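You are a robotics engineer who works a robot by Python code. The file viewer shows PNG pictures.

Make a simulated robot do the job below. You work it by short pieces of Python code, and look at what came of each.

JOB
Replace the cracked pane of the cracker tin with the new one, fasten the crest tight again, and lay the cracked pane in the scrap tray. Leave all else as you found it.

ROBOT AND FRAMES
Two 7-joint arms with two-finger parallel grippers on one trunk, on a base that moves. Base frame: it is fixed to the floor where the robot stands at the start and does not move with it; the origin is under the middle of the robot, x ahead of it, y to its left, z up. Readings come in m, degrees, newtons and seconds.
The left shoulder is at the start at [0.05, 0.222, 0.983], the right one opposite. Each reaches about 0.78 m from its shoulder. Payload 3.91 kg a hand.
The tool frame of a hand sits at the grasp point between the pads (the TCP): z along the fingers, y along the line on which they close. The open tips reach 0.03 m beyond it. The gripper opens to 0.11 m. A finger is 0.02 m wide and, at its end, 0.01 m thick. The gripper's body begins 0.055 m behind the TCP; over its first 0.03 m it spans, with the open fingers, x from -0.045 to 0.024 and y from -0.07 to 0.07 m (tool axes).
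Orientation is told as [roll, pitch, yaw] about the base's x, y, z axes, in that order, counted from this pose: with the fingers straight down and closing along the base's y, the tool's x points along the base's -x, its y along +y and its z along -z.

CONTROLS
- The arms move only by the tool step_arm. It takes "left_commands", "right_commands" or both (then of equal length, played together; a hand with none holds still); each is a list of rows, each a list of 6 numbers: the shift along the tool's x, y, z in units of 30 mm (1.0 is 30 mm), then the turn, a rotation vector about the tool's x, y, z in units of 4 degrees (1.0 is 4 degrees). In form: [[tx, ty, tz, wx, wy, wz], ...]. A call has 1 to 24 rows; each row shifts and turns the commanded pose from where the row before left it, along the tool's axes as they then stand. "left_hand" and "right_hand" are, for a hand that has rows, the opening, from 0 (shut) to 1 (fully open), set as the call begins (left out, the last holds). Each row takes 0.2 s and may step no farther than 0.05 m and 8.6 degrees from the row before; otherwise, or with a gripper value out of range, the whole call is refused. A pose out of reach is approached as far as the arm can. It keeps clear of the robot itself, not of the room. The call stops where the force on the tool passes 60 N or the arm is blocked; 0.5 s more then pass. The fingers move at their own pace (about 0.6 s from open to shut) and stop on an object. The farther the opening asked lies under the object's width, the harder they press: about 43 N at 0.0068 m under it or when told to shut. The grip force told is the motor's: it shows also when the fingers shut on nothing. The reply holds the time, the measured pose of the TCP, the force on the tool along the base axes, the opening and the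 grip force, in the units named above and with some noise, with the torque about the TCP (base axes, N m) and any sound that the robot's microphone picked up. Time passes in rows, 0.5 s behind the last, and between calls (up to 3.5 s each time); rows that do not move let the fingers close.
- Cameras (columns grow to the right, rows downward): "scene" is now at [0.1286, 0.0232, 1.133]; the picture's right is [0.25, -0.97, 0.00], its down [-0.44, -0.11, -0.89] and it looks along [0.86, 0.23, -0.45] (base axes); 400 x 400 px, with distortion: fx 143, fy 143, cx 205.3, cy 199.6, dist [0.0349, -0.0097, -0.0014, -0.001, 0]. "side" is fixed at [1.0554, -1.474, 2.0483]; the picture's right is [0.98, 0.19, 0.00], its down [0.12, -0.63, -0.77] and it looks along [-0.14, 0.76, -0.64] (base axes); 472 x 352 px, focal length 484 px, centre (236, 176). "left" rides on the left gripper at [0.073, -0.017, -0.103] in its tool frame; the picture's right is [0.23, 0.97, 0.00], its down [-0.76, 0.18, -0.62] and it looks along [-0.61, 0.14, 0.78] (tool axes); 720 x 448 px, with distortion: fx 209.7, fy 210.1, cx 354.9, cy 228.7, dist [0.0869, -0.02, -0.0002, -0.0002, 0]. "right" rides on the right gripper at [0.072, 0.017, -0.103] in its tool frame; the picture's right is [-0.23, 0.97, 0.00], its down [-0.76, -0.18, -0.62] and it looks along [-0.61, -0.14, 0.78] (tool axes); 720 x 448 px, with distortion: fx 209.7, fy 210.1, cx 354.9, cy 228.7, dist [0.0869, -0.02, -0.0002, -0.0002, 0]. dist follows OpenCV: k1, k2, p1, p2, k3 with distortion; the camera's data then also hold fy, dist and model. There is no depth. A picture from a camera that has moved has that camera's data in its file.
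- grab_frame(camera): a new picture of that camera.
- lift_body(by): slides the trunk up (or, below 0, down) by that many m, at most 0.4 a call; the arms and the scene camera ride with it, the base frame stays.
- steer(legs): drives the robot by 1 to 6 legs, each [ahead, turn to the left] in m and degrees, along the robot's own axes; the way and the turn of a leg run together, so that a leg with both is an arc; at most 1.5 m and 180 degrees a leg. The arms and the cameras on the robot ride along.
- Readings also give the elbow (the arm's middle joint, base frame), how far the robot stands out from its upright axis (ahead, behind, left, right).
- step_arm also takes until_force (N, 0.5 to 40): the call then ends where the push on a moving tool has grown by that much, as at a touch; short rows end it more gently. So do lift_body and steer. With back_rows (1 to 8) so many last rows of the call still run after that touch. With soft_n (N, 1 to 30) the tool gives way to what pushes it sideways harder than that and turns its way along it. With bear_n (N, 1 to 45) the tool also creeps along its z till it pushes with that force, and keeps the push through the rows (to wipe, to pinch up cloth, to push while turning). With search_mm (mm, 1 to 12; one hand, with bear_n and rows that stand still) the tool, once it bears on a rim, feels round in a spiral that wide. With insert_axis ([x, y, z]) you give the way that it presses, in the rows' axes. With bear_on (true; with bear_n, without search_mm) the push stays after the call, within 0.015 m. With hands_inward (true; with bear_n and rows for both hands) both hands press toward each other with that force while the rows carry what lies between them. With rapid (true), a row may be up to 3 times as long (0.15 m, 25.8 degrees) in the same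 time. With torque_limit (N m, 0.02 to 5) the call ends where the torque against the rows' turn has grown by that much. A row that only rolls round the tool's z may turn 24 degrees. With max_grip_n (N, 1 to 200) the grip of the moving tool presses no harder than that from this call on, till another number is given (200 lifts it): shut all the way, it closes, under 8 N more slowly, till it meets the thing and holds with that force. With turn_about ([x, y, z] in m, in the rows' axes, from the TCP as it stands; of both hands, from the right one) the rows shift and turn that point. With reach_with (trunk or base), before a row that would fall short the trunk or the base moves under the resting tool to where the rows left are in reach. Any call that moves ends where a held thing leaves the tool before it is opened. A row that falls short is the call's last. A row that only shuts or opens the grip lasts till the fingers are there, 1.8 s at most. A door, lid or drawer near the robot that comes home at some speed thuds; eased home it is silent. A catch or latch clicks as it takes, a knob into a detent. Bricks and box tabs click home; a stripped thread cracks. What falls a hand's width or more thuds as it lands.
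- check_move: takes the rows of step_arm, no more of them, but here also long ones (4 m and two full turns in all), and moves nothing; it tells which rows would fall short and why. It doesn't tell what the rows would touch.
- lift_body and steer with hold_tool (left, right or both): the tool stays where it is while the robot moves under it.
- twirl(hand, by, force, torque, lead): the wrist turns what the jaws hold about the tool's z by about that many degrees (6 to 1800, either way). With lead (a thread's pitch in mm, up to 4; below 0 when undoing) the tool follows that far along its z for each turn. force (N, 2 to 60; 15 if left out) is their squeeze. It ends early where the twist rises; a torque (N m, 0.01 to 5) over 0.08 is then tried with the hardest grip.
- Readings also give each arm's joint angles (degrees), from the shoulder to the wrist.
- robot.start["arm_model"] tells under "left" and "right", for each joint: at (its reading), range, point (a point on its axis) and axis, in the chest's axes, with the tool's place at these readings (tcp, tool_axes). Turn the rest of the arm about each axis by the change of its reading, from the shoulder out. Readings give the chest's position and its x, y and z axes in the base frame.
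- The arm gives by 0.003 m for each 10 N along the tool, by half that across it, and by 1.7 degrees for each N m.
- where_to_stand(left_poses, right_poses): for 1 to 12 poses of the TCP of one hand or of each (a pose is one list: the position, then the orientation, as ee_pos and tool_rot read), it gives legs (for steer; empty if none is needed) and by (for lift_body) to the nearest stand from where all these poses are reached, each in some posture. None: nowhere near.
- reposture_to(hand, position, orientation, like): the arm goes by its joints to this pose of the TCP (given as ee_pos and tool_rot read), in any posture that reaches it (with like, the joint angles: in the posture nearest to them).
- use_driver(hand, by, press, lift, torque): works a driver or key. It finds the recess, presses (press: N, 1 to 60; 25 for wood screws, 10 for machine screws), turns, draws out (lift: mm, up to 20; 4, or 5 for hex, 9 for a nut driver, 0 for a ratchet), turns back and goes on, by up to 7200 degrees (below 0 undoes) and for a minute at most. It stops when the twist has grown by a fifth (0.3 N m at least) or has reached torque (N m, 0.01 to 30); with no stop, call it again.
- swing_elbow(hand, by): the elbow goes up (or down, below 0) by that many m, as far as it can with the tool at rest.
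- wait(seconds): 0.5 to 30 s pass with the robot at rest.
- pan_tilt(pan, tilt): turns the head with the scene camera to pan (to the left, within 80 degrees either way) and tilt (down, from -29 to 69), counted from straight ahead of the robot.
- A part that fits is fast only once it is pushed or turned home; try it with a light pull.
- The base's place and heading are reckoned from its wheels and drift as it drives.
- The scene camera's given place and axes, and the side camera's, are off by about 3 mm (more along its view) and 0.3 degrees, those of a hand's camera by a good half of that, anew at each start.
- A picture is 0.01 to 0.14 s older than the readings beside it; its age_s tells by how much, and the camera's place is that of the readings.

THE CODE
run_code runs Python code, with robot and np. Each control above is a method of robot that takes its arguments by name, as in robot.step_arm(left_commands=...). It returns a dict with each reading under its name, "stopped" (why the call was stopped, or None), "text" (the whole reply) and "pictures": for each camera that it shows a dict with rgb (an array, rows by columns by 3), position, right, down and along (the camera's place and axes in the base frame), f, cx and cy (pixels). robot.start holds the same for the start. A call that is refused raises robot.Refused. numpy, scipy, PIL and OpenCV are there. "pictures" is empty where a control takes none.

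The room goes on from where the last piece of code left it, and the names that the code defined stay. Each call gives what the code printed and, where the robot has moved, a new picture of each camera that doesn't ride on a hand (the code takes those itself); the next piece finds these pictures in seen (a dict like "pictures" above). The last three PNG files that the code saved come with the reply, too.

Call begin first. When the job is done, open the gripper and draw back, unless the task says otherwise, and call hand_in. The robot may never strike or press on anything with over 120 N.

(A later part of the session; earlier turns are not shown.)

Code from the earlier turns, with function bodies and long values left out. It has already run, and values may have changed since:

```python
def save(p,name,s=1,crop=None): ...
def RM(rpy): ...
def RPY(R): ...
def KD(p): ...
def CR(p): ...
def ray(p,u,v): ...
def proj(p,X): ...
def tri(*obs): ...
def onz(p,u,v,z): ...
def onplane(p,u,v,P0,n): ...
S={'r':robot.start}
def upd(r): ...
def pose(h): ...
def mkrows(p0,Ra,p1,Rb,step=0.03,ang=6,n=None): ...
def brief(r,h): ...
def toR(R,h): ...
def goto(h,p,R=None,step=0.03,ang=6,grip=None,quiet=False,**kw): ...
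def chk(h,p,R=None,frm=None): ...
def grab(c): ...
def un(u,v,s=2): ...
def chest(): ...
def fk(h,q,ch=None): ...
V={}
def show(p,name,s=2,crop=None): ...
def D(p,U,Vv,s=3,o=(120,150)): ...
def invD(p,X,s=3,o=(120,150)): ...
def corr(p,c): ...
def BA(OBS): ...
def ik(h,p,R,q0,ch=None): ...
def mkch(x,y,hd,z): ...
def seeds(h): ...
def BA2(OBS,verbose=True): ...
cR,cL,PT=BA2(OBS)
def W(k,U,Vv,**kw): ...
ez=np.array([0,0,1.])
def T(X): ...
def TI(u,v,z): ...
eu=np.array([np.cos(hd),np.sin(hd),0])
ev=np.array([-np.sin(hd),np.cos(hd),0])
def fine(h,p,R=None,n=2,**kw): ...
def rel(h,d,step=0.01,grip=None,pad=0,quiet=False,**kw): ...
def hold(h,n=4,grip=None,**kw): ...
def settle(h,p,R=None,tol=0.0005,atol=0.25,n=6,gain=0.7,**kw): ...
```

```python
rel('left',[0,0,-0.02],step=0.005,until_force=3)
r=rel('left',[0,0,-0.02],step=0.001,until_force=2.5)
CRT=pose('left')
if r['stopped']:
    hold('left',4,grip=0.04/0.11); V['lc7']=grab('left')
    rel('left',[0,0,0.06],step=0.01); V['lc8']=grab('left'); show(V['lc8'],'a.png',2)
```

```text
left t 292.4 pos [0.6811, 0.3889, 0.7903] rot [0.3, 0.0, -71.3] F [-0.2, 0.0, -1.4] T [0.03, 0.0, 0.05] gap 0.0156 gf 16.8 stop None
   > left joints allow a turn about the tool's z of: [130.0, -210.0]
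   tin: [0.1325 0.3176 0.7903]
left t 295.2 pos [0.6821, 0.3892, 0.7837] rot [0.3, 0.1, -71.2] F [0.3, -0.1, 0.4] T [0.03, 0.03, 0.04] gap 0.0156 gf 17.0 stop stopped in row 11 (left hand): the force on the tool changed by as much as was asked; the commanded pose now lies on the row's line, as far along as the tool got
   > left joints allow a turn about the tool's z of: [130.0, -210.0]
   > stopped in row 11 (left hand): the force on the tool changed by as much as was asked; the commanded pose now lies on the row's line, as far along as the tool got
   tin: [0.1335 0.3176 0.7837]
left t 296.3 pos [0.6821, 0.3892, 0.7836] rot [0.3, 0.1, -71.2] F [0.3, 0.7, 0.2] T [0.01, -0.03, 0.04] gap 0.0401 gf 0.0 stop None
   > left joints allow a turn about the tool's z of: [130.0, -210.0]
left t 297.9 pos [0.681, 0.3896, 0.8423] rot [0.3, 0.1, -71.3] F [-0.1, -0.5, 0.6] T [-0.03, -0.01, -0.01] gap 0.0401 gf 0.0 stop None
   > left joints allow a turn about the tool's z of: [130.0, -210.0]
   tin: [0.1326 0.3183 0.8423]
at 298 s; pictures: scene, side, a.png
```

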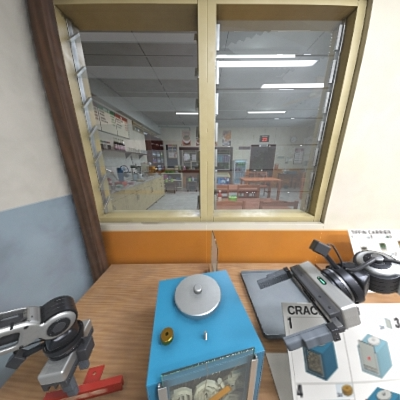

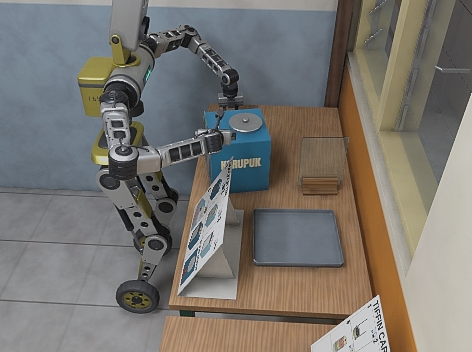

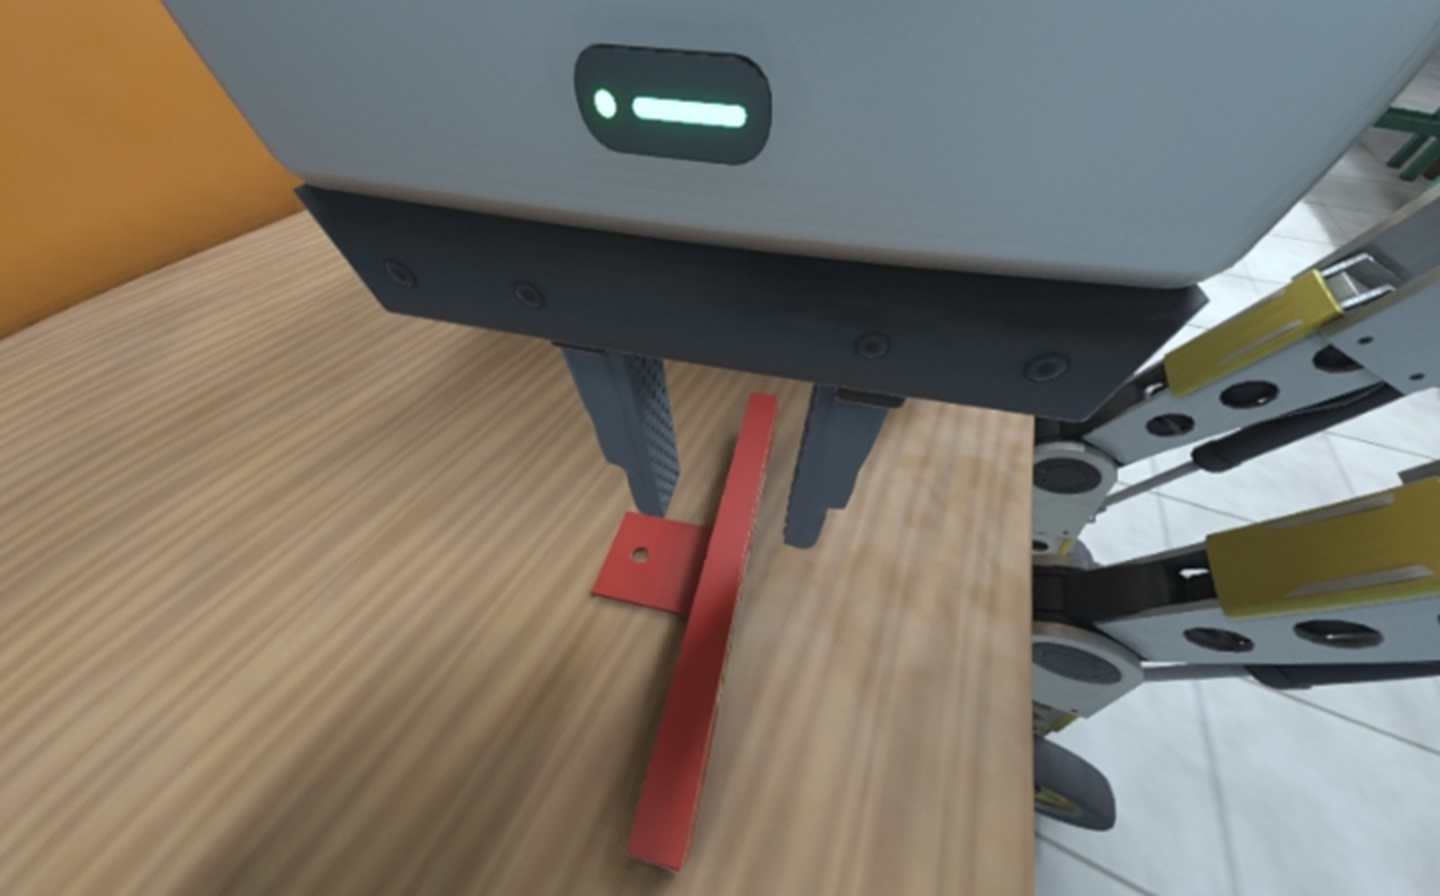

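```python
goto('left',[0.66,0.37,1.10],[0,0,-71.2])
goto('left',TI(0.012,0.04,1.09),[0,0,-71.2],grip=0.07/0.11)
goto('left',TI(0.012,0.04,1.055),[0,0,-71.2]); V['lp1']=grab('left')
show(V['lp1'],'a.png',5,(240,190,500,448))
goto('left',TI(-0.03,0.06,1.08),[0,0,-71.2])
goto('left',TI(-0.05,0.075,1.02),[0,-15,-10]); V['lp2']=grab('left')
show(V['lp2'],'b.png',3,(120,150,600,448))
```

```text
left t 300.0 pos [0.6604, 0.3704, 1.1004] rot [-0.2, -0.4, -71.3] F [0.4, 0.5, -0.3] T [0.01, 0.01, 0.02] gap 0.0401 gf 0.0 stop None
   > left joints allow a turn about the tool's z of: [140.0, -200.0]
left t 302.6 pos [0.6566, 0.0888, 1.0901] rot [0.0, 0.1, -71.1] F [0.3, -0.3, -0.3] T [-0.05, 0.02, -0.01] gap 0.0699 gf 0.0 stop None
   > left joints allow a turn about the tool's z of: [190.0, -160.0]
left t 303.5 pos [0.6563, 0.0861, 1.0532] rot [0.0, 0.2, -71.1] F [-0.7, -0.2, 0.0] T [0.02, 0.02, 0.02] gap 0.0699 gf 0.1 stop None
   > left joints allow a turn about the tool's z of: [190.0, -200.0]
left t 304.3 pos [0.6101, 0.095, 1.0795] rot [0.1, -0.1, -71.1] F [0.5, 0.9, -0.5] T [-0.02, 0.01, 0.01] gap 0.0699 gf 0.1 stop None
   > left joints allow a turn about the tool's z of: [190.0, -150.0]
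left t 306.9 pos [0.5871, 0.0989, 1.02] rot [0.0, -15.1, -10.0] F [1.0, -0.4, -0.3] T [0.02, -0.01, -0.01] gap 0.0699 gf 0.1 stop None
   > left joints allow a turn about the tool's z of: [270.0, -80.0]
at 307 s; pictures: scene, side, a.png, b.png
```

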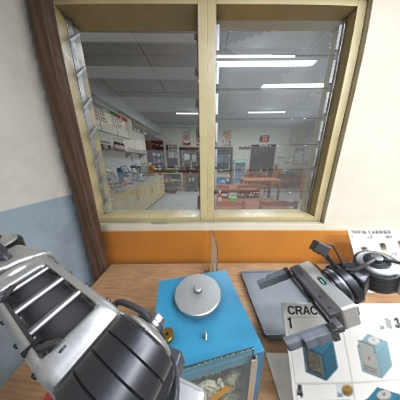

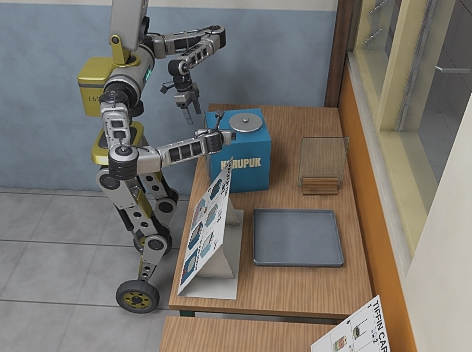

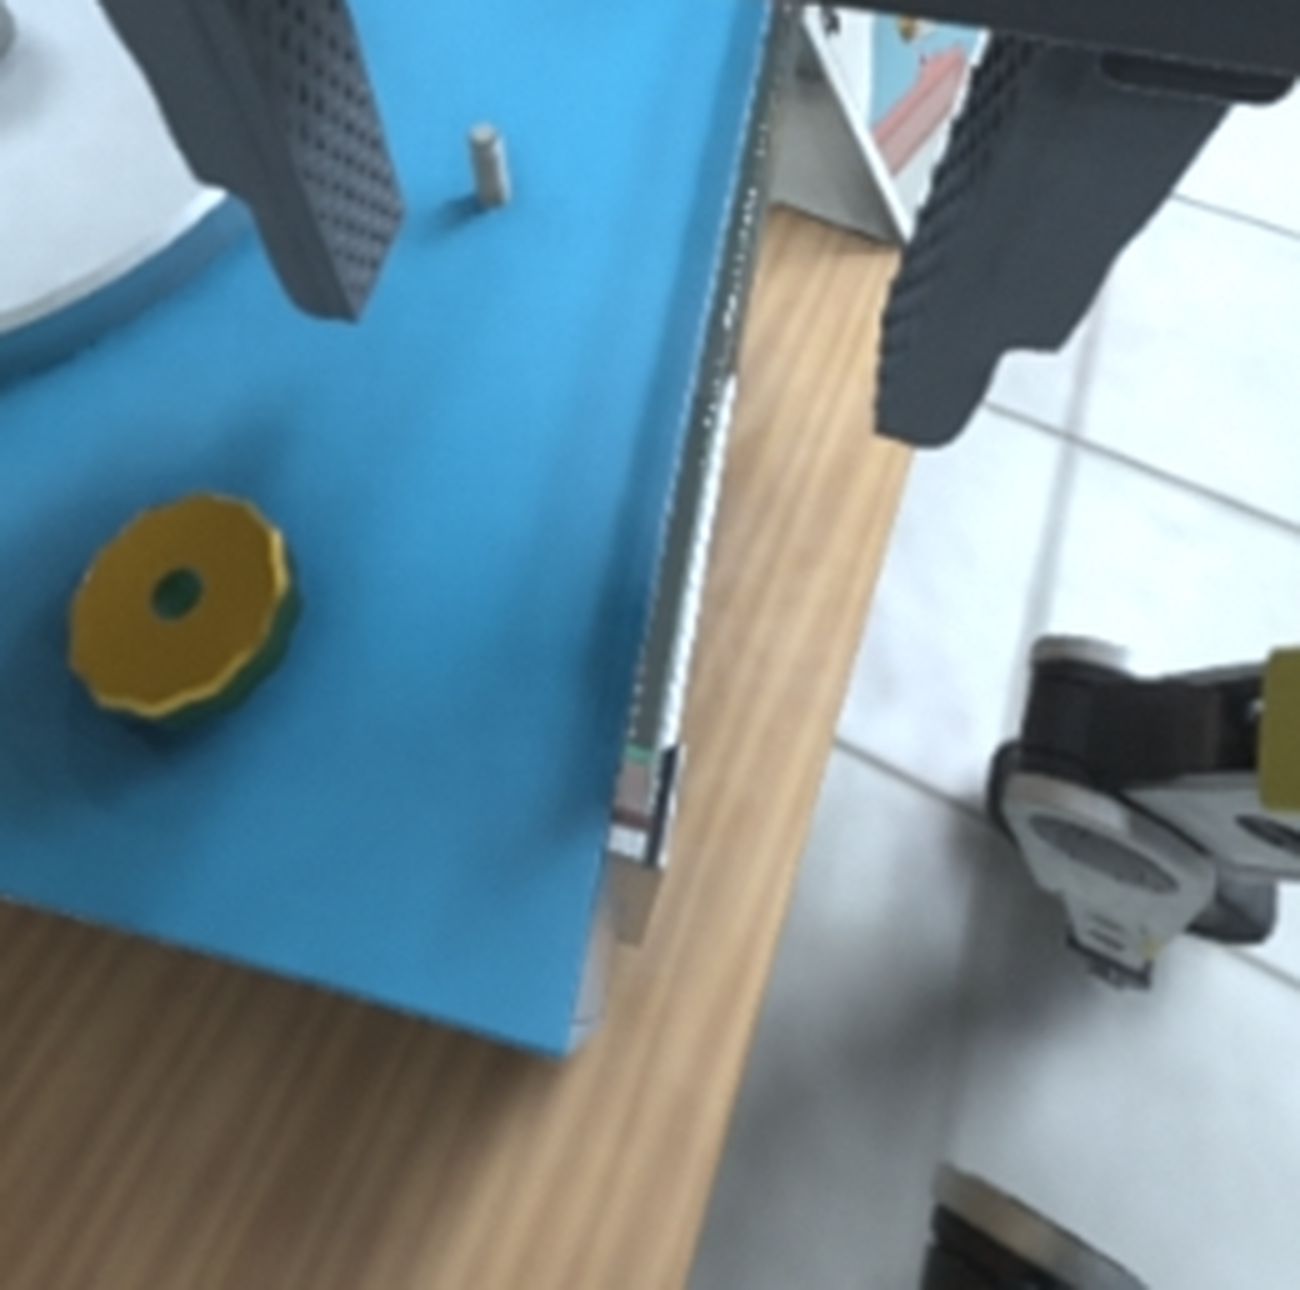

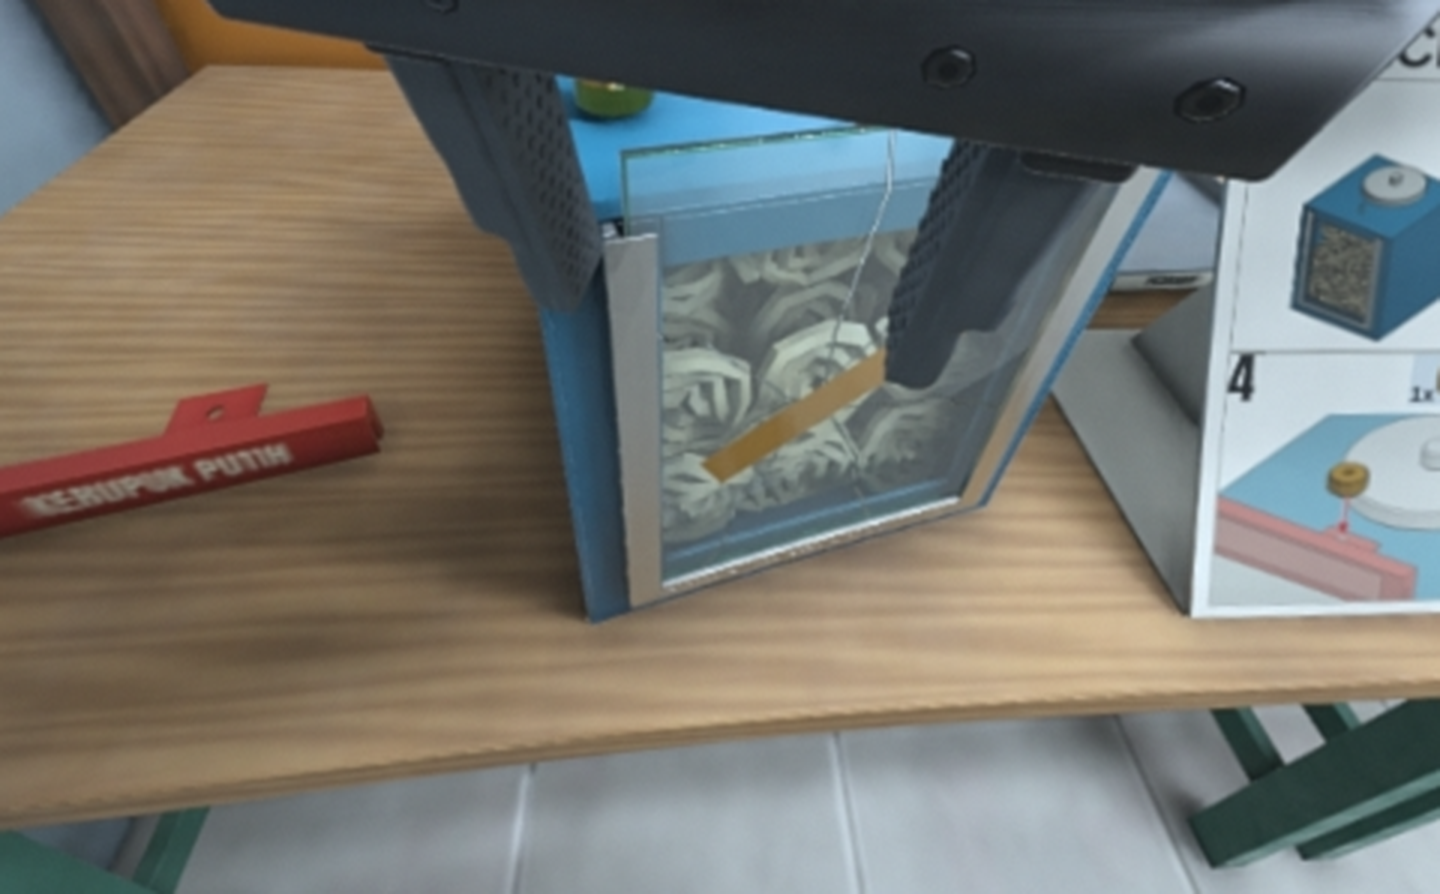

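```python
k5=dict(s=5,o=(240,190))
for nm,a,b in [('paneTL',(636,748),(624,152)),('railOut',(662,866),(604,241)),('railIn',(683,745),(657,235))]:
    X,e=tri(W('lp1',*a,**k5),W('lp2',*b)); print(nm,T(X),e)
for nm,a in dict(tinFL=(566,1056),side0=(610,850),side1=(643,857),side2=(612,822),edge=(612,790),pb=(624,745),pf=(650,752),edgefar=(690,300)).items(): print(nm,T(onz(*W('lp1',*a,**k5),0.990 if nm[0]!='p' else 1.012)))
print('paneTR',T(onplane(*(corr(V['c4'],cR),200+(503+.5)/4-.5,(785+.5)/4-.5),TI(0,0,1.012),ez)),T(onplane(*(corr(V['c4'],cR),200+(397+.5)/4-.5,(397+.5)/4-.5),TI(0,0,1.012),ez)))
print('bottom',T(onplane(*W('lp2',663,585),TI(-0.005,0,0),eu)),T(onplane(*W('lp2',957,498),TI(-0.005,0,0),eu)),T(onplane(*W('lp2',588,622),TI(0,0,0),eu)))
goto('left',TI(-0.04,0.06,1.085),[0,0,-40])
goto('left',TI(-0.0025,0,1.075),[0,0,-71.2],grip=0.022/0.11)
print(S['r']['left_elbow'],S['r']['left_joint angles'])
chk('left',TI(-0.0025,0,1.31),[0,0,-71.2])
```

```text
paneTL [-0.0011  0.0878  1.0134] [0.0001, 0.0001]
railOut [-0.0065  0.0954  0.9889] [0.0001, 0.0001]
railIn [-0.0067  0.0813  0.9885] [0.0007, 0.0007]
tinFL [0.001  0.1152 0.99  ]
side0 [0.0003 0.0955 0.99  ]
side1 [-0.004   0.0953  0.99  ]
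side2 [0.0008 0.0926 0.99  ]
edge [0.0016 0.0893 0.99  ]
pb [0.0004 0.0875 1.012 ]
pf [-0.0027  0.0874  1.012 ]
edgefar [0.0048 0.0145 0.99  ]
paneTR [-0.0036 -0.0889  1.012 ] [-0.002   0.0822  1.012 ]
bottom [-0.005   0.0796  0.7708] [-0.0051 -0.0817  0.7746] [-0.      0.1159  0.7443]
left t 308.5 pos [0.6001, 0.0886, 1.086] rot [-0.3, -0.1, -40.3] F [0.7, -0.3, 0.0] T [0.0, -0.01, 0.0] gap 0.0699 gf 0.0 stop None
   > left joints allow a turn about the tool's z of: [230.0, -160.0]
left t 310.2 pos [0.6572, 0.0455, 1.0756] rot [-0.1, 0.4, -71.4] F [0.2, 0.4, 0.2] T [-0.03, -0.02, -0.02] gap 0.0383 gf 0.0 stop None
   > left joints allow a turn about the tool's z of: [190.0, -150.0]
[0.6425, 0.3271, 1.2231] [94.1, 13.4, -81.3, 110.0, 97.3, -98.1, 19.4]
every row is in reach
at 310 s; pictures: scene, side
```

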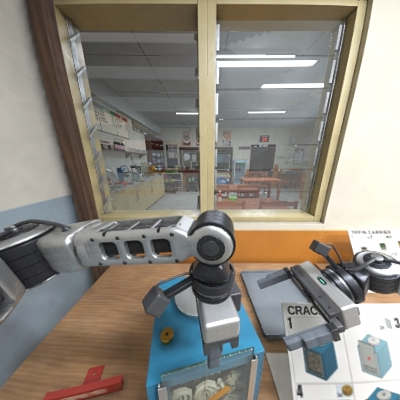

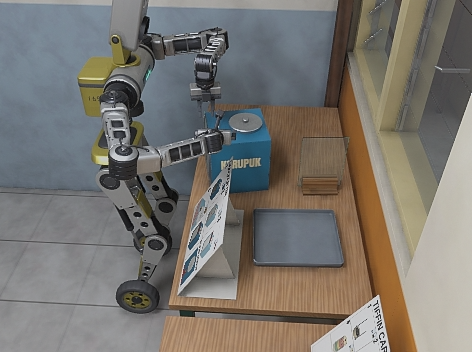

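```python
hold('left',3,grip=0.02/0.11)
rel('left',TI(-0.002,0,1.0245)-pose('left')[0],step=0.004,until_force=3)
settle('left',TI(-0.002,0,1.0242),[0,0,-71.2],tol=0.0009)
V['lp3']=grab('left'); show(V['lp3'],'a.png',5,(240,190,500,448))
V['c5']=grab('right'); save(V['c5'],'c.png',4,(200,0,540,240))
print(T(pose('left')[0]))
```

```text
left t 312.1 pos [0.6573, 0.0454, 1.0755] rot [0.1, 0.3, -71.0] F [0.1, -0.1, 0.5] T [-0.04, -0.02, -0.01] gap 0.0197 gf 0.0 stop None
   > left joints allow a turn about the tool's z of: [190.0, -150.0]
left t 315.1 pos [0.6574, 0.0453, 1.0241] rot [0.1, 0.3, -71.0] F [0.0, -0.3, 0.2] T [-0.01, -0.01, 0.0] gap 0.0197 gf 0.0 stop None
   > left joints allow a turn about the tool's z of: [190.0, -150.0]
   tin: [-0.0007 -0.      1.0241]
   settle [-1.9 -0.  -0.3] [-0.2, 0.0, -71.0]
   settle [-0.3 -0.2  0.1] [-0.2, -0.1, -71.0]
   settle [-0.4 -0.1  0.1] [0.3, -0.2, -71.5]
   settle [ 0.  -0.2  0.2] [0.2, 0.2, -71.3]
   settle [ 0.1 -0.2  0.2] [0.1, 0.2, -71.2]
[-0.0019 -0.0002  1.0244]
at 318 s; pictures: scene, side, a.png, c.png
```

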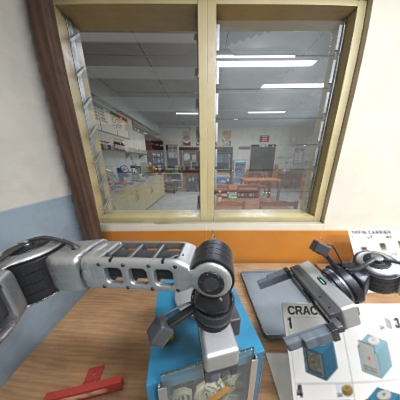

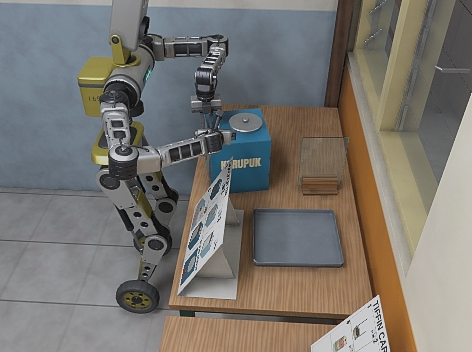

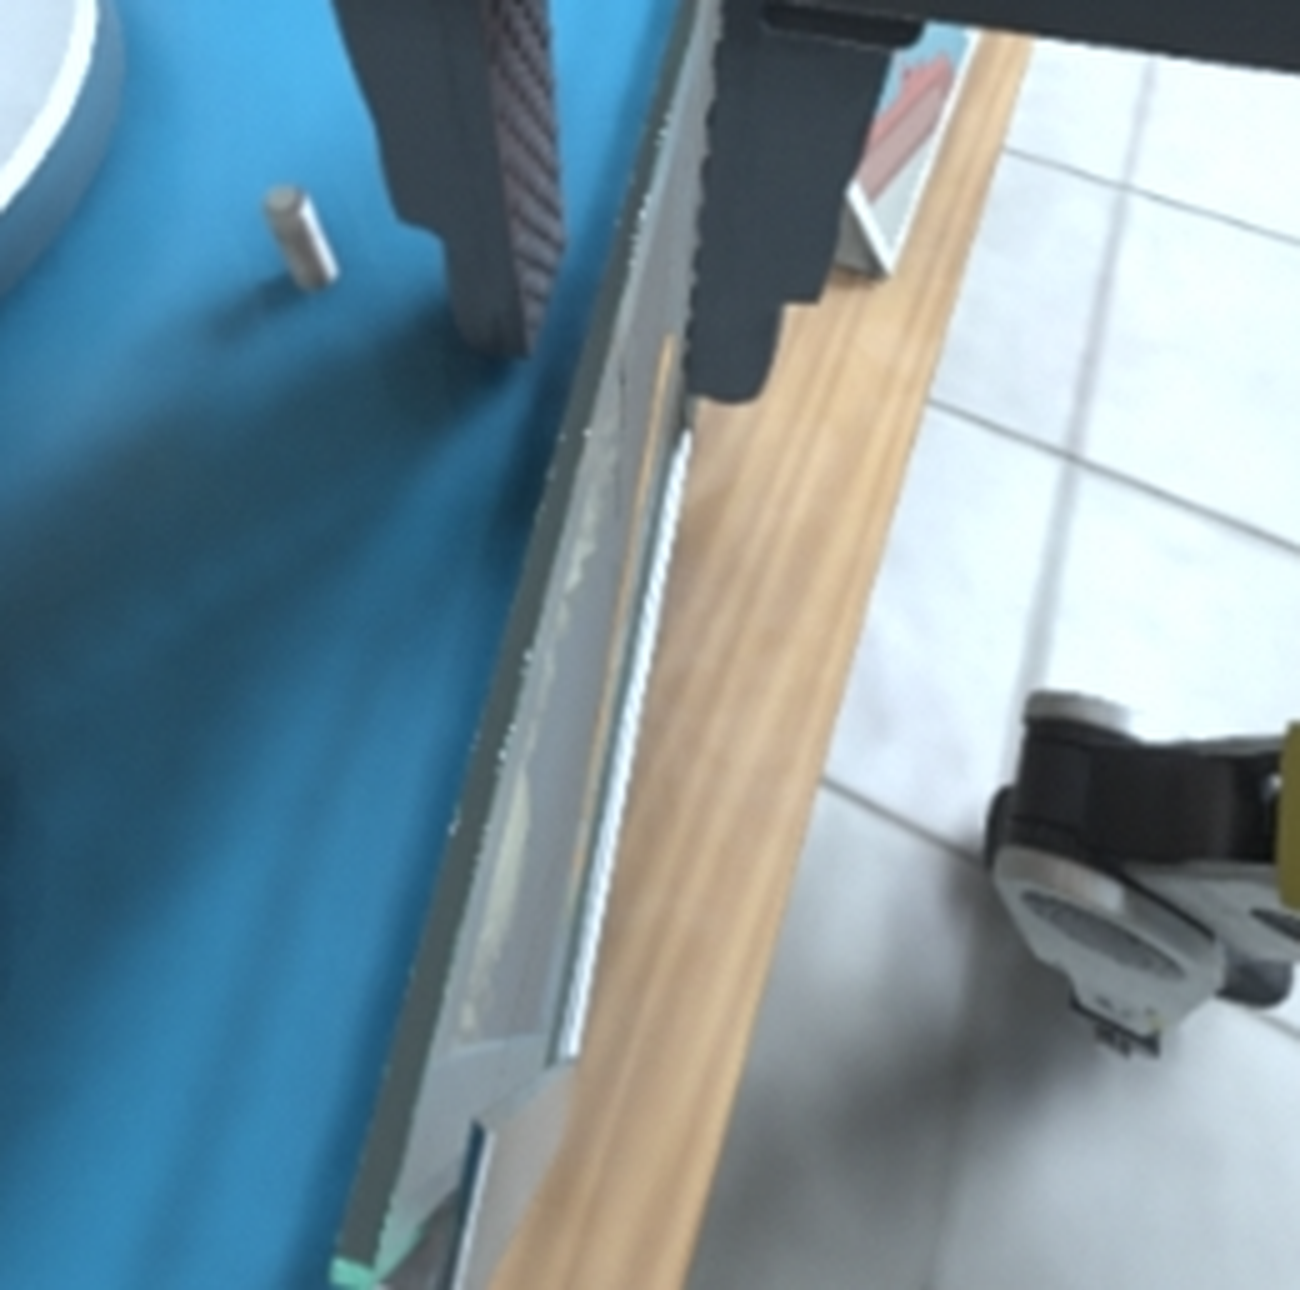

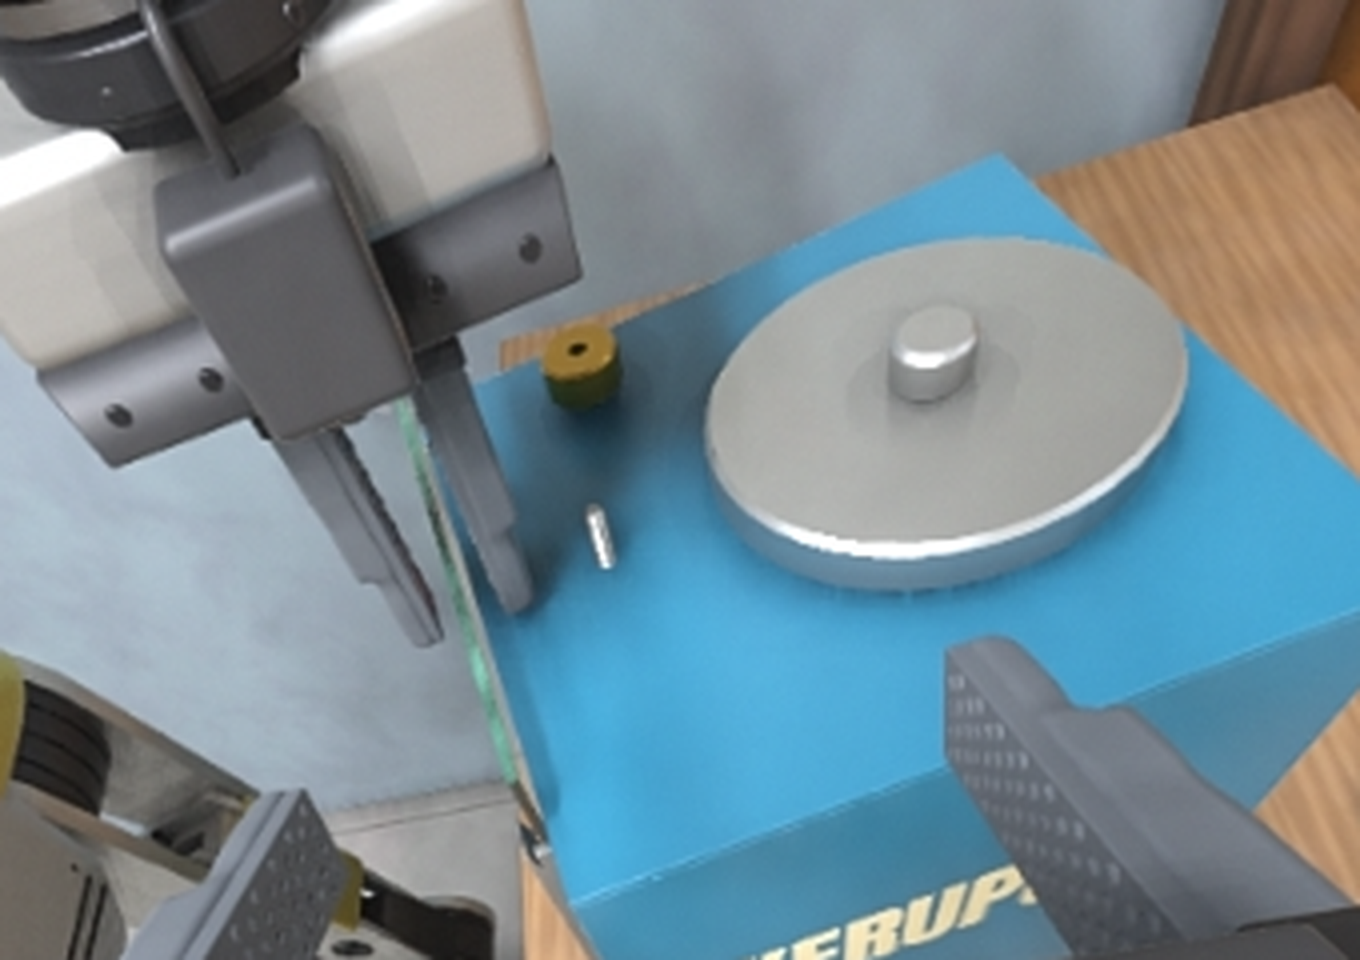

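```python
hold('left',3,grip=0.008/0.11)
hold('left',8,grip=0,max_grip_n=35)
PP=pose('left'); print(T(PP[0]))
def vmove(h,u,v,z,R,step=0.004,f=6,pad=0):
    p0,Ra=pose(h); rows=mkrows(p0,Ra,TI(u,v,z),toR(R,h),step,1)
    r=upd(robot.step_arm(**{h+'_commands':rows[:24]},until_force=f))
    if r['stopped']: print('STOP',r['stopped'])
    r2=upd(robot.wait(seconds=0.5)); F=np.array(r2[h+'_wrist_force']);Tq=np.array(r2[h+'_wrist_torque'])
    print(T(r2[h+'_ee_pos']),r2[h+'_tool_rot'],'F(uvz)',np.array([F@eu,F@ev,F[2]]).round(1),'T',np.array([Tq@eu,Tq@ev,Tq[2]]).round(2),'gap',r2[h+'_finger_gap'],[l for l in r['text'].split('\n') if 'sound' in l or 'heard' in l or 'reach' in l])
    return r
u0,v0,_=T(PP[0])
vmove('left',u0,v0,1.034,[0,0,-71.2],step=0.001,f=8)
vmove('left',u0,v0,1.07,[0,0,-71.2],step=0.003,f=6)
V['c6']=grab('right'); save(V['c6'],'c.png',4,(200,0,540,240))
```

```text
left t 319.0 pos [0.6564, 0.0447, 1.0244] rot [0.1, 0.2, -71.2] F [-0.1, -0.4, 0.4] T [-0.01, 0.0, 0.0] gap 0.008 gf 0.0 stop None
   > left joints allow a turn about the tool's z of: [190.0, -150.0]
left t 321.0 pos [0.6563, 0.0447, 1.0244] rot [0.1, 0.2, -71.1] F [-0.6, -0.6, -0.2] T [-0.01, 0.06, 0.05] gap 0.0025 gf 42.3 stop None
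   > left joints allow a turn about the tool's z of: [190.0, -150.0]
[-0.0019 -0.0002  1.0244]
[-0.0021 -0.0005  1.0348] [0.0, -0.2, -71.2] F(uvz) [ 0.1  0.4 -2.7] T [0.02 0.03 0.  ] gap 0.0025 []
[-0.0005 -0.0012  1.0689] [-0.3, 0.1, -71.0] F(uvz) [-1.  -0.9 -3.6] T [-0.05  0.05  0.07] gap 0.0025 []
at 327 s; pictures: scene, side, c.png
```

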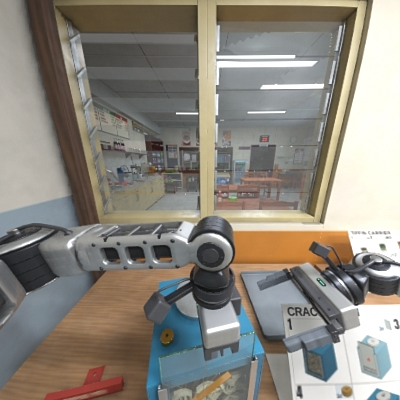

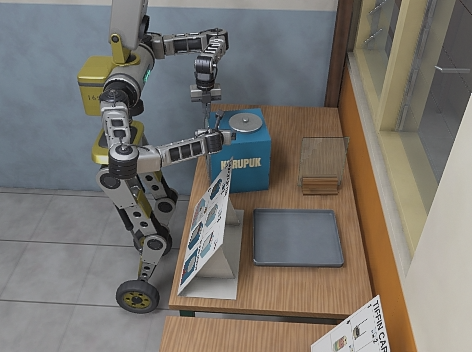

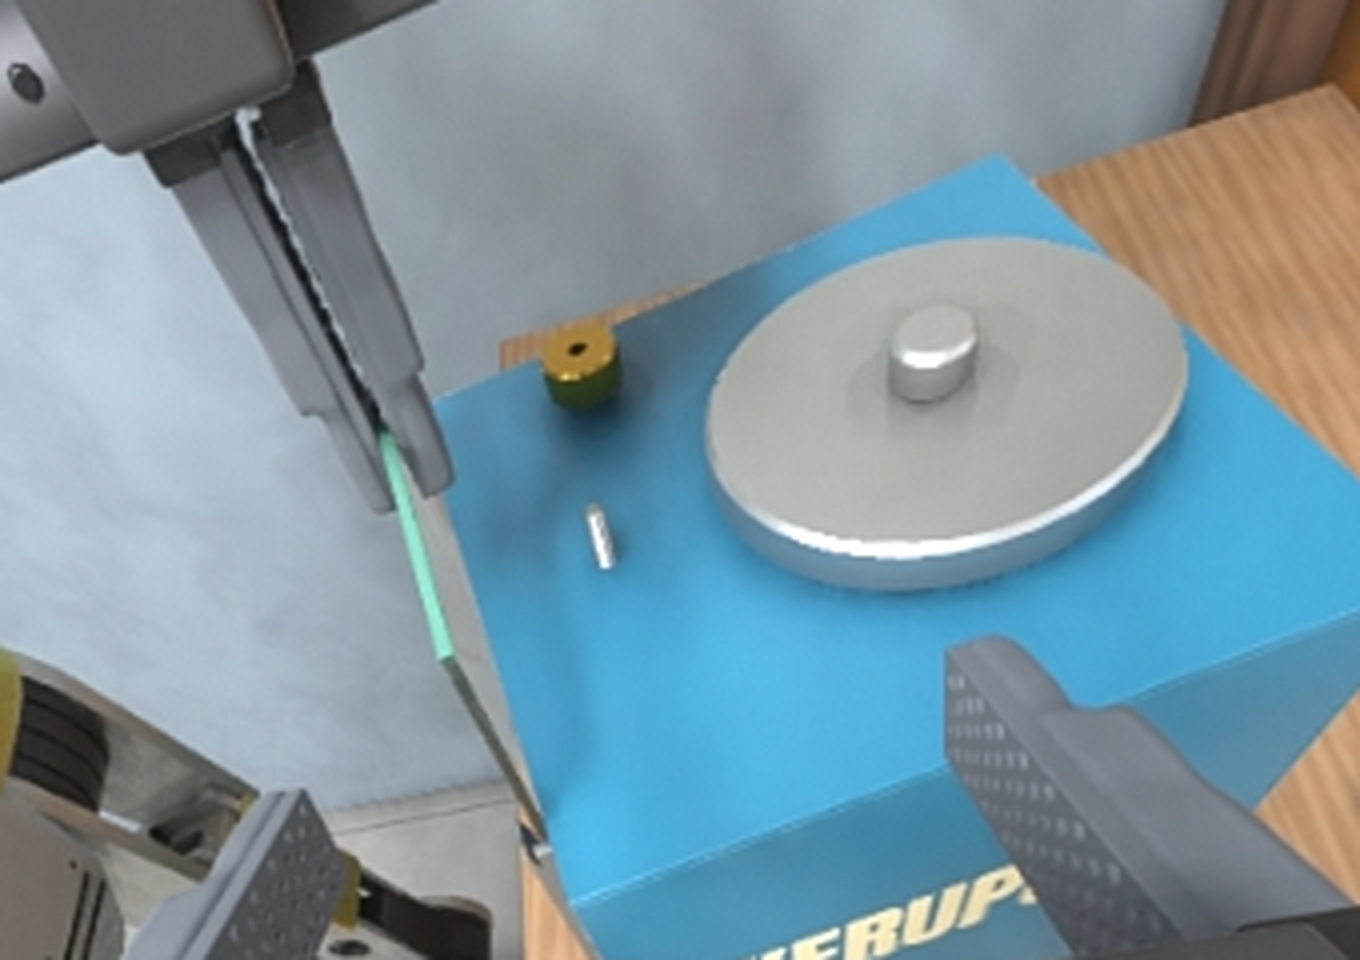

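```python
for z in (1.11,1.16,1.20,1.24,1.29):
    r=vmove('left',u0,v0,z,[0,0,-71.2],step=0.004,f=5)
    if r['stopped']: break
    if z==1.24: V['c7']=grab('right'); V['lp4']=grab('left')
V['c8']=grab('right'); save(V['c8'],'c.png',4,(200,0,540,240))
V['lp5']=grab('left'); show(V['lp5'],'a.png',5,(240,190,500,448))
print(S['r']['left_elbow'],S['r']['left_joint angles'],S['r']['chest position'])
```

```text
[-0.0025 -0.0005  1.1091] [0.0, 0.0, -71.6] F(uvz) [ 0.1 -1.5 -2.6] T [-0.12 -0.   -0.01] gap 0.0025 []
[-0.0028 -0.0004  1.1608] [-0.1, -0.1, -71.1] F(uvz) [-0.6 -1.7 -2.6] T [-0.29 -0.02  0.03] gap 0.0025 []
[-0.0018 -0.0003  1.1976] [0.1, 0.1, -71.0] F(uvz) [-0.  -0.9 -3.2] T [-0.22  0.02 -0.01] gap 0.0025 []
[-0.0008  0.0002  1.2404] [-0.1, 0.2, -71.6] F(uvz) [-0.2  0.2 -3.2] T [0.   0.06 0.  ] gap 0.0025 []
[-0.0026  0.0008  1.2918] [0.3, -0.1, -71.2] F(uvz) [-0.2  0.1 -4. ] T [ 0.    0.   -0.01] gap 0.0025 []
[0.5817, 0.3096, 1.3867] [127.7, 10.7, -80.2, 86.6, 127.3, -106.2, 6.8] [0.3321, 0.0197, 1.2046]
at 343 s; pictures: scene, side, c.png, a.png
```

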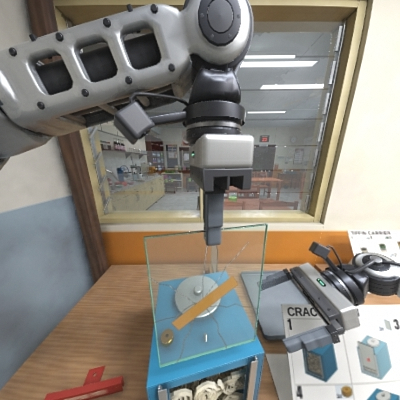

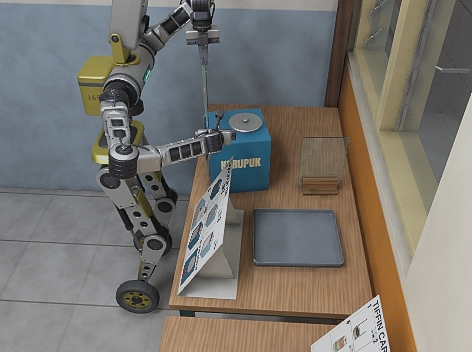

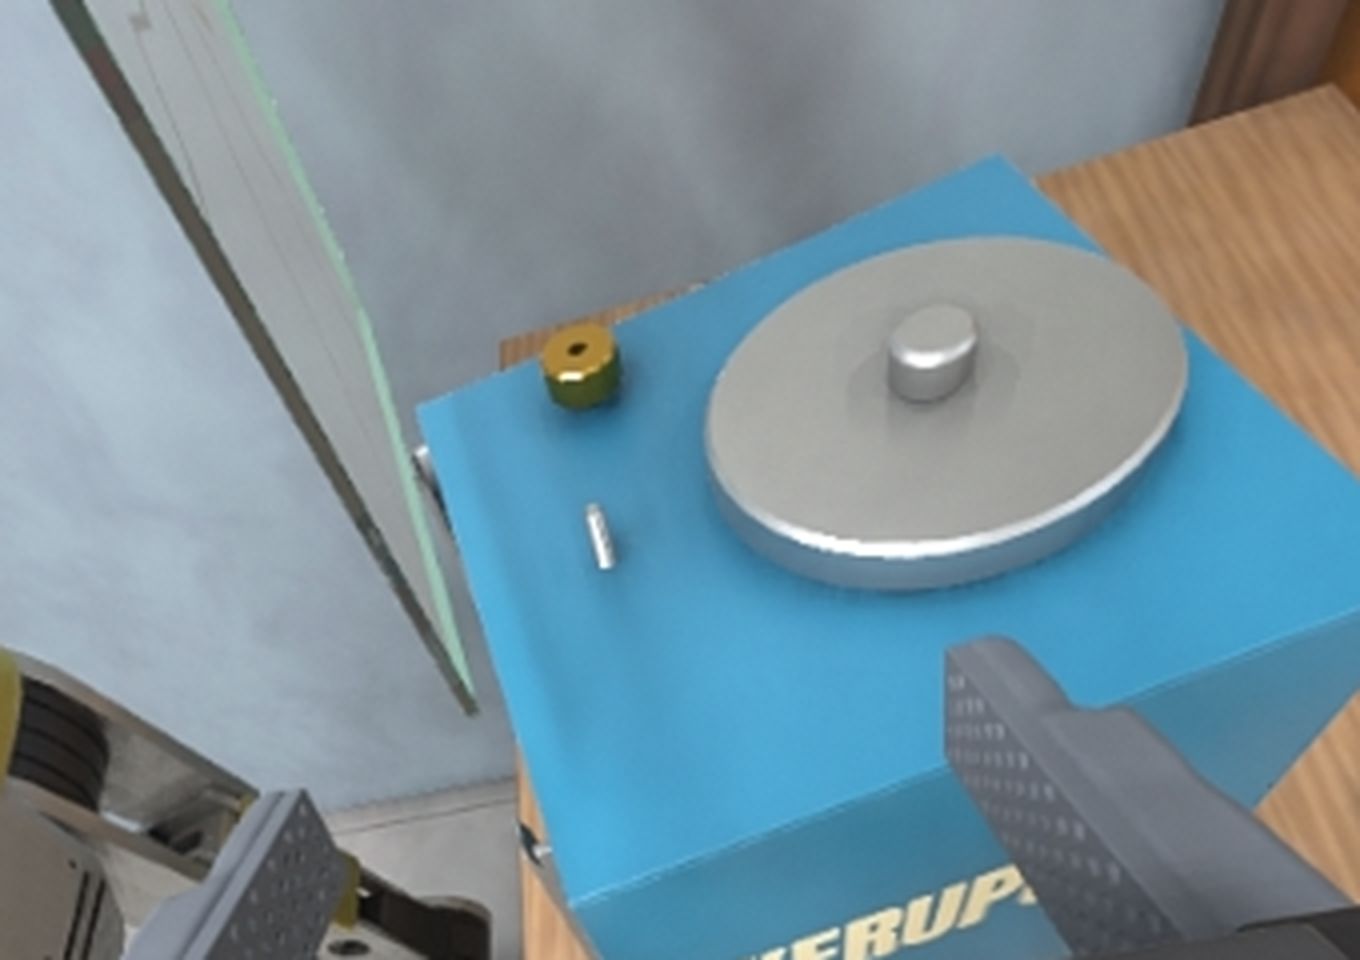

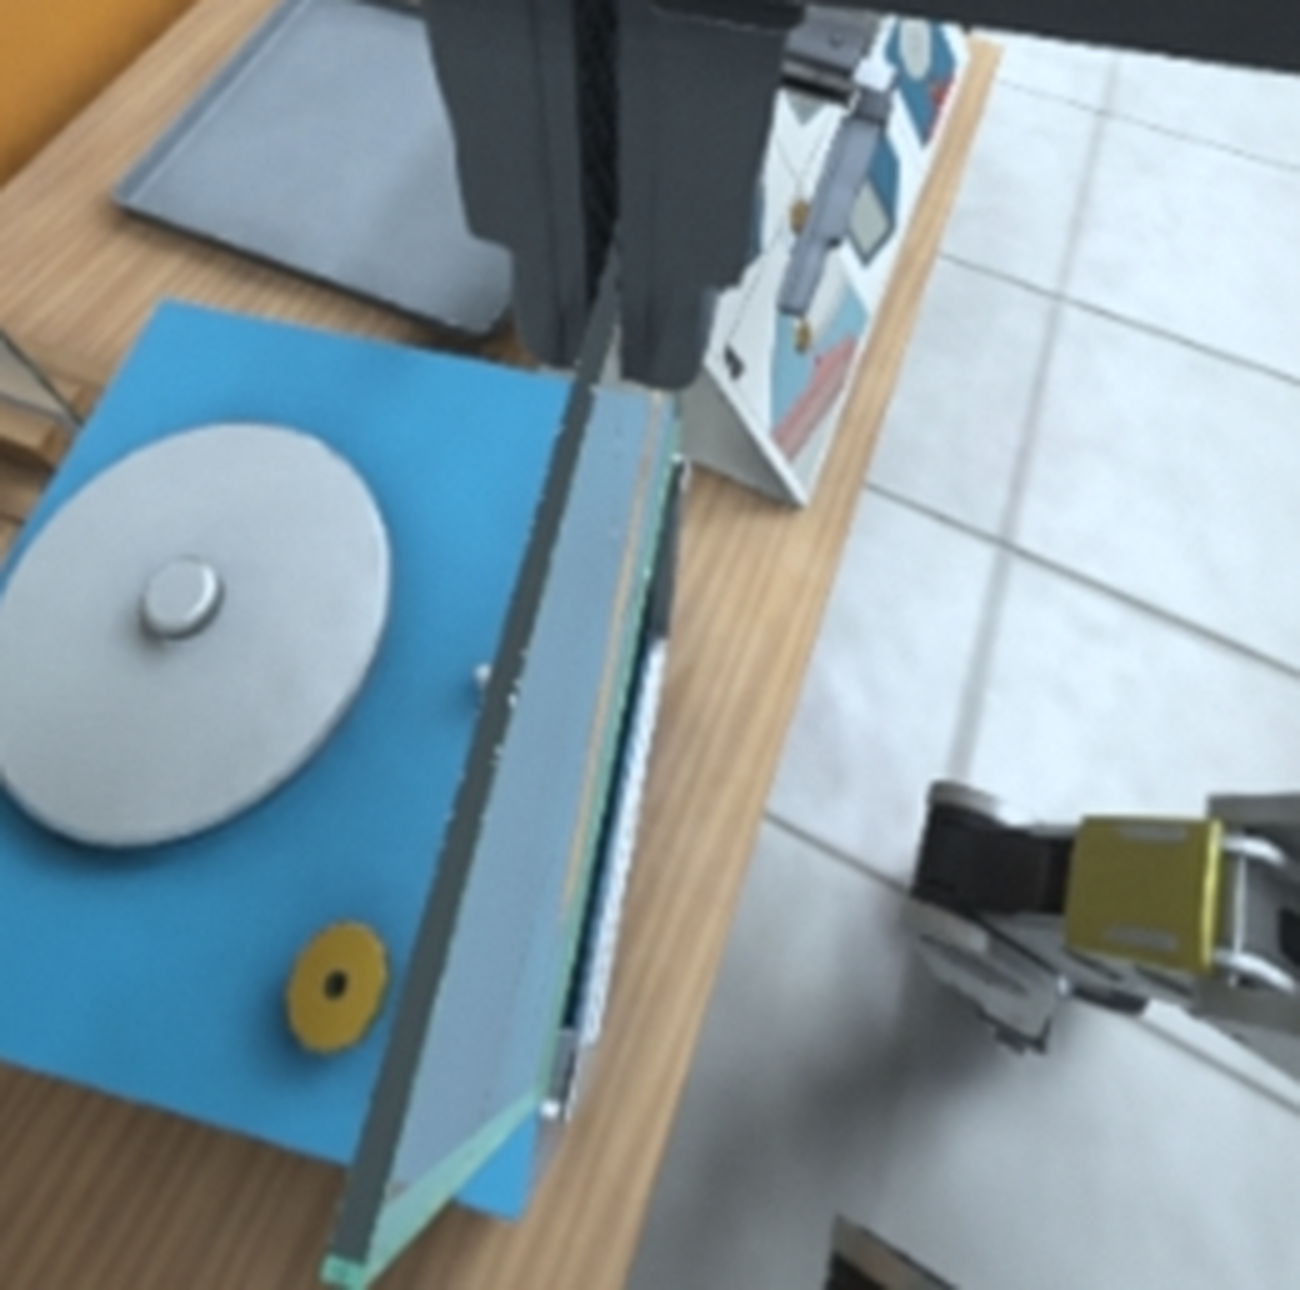

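```python
V['sp']=seen['scene']
goto('left',[0.62,0.36,1.295],[0,0,-71.2],step=0.02)
goto('left',[0.62,0.38,1.20],[0,0,-71.2],step=0.02)
goto('right',TI(0.0,-0.12,1.12),[0,30,-80])
goto('right',TI(-0.012,0.02,1.09),[0,0,-71.2])
goto('right',TI(-0.012,0.02,1.035),[0,0,-71.2]); V['r1']=grab('right'); show(V['r1'],'a.png',5,(230,190,490,448))
goto('right',TI(-0.012,-0.12,1.045),[0,0,-71.2]); V['r2']=grab('right'); show(V['r2'],'b.png',5,(230,190,490,448))
```

```text
left t 347.1 pos [0.6185, 0.3596, 1.2922] rot [0.2, -0.1, -71.2] F [-0.6, -0.1, -2.7] T [0.01, 0.0, -0.01] gap 0.0025 gf 43.1 stop None
   > left joints allow a turn about the tool's z of: [130.0, -210.0]
left t 348.4 pos [0.6183, 0.3794, 1.2013] rot [-0.3, -0.1, -71.2] F [0.9, 0.4, -2.8] T [-0.01, -0.03, 0.01] gap 0.0025 gf 43.5 stop None
   > left joints allow a turn about the tool's z of: [140.0, -210.0]
right t 350.1 pos [0.6966, -0.0688, 1.1212] rot [0.3, 29.8, -79.9] F [0.6, -0.6, 0.9] T [-0.04, -0.01, 0.03] gap 0.1101 gf 0.1 stop None
   > right joints allow a turn about the tool's z of: [230.0, -140.0]
right t 351.9 pos [0.6399, 0.0613, 1.0909] rot [0.0, 0.0, -71.3] F [0.0, 0.3, 0.5] T [0.01, -0.02, -0.03] gap 0.1101 gf 0.0 stop None
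   > right joints allow a turn about the tool's z of: [240.0, -170.0]
right t 352.8 pos [0.6408, 0.0609, 1.0351] rot [0.0, 0.0, -71.3] F [-0.3, -0.1, -0.8] T [-0.01, 0.0, -0.02] gap 0.1101 gf 0.0 stop None
   > right joints allow a turn about the tool's z of: [240.0, -170.0]
right t 354.3 pos [0.6875, -0.0723, 1.0443] rot [-0.1, 0.4, -70.9] F [-0.1, 1.0, 1.0] T [-0.01, 0.01, 0.01] gap 0.1101 gf 0.0 stop None
   > right joints allow a turn about the tool's z of: [210.0, -150.0]
at 354 s; pictures: scene, side, a.png, b.png
```

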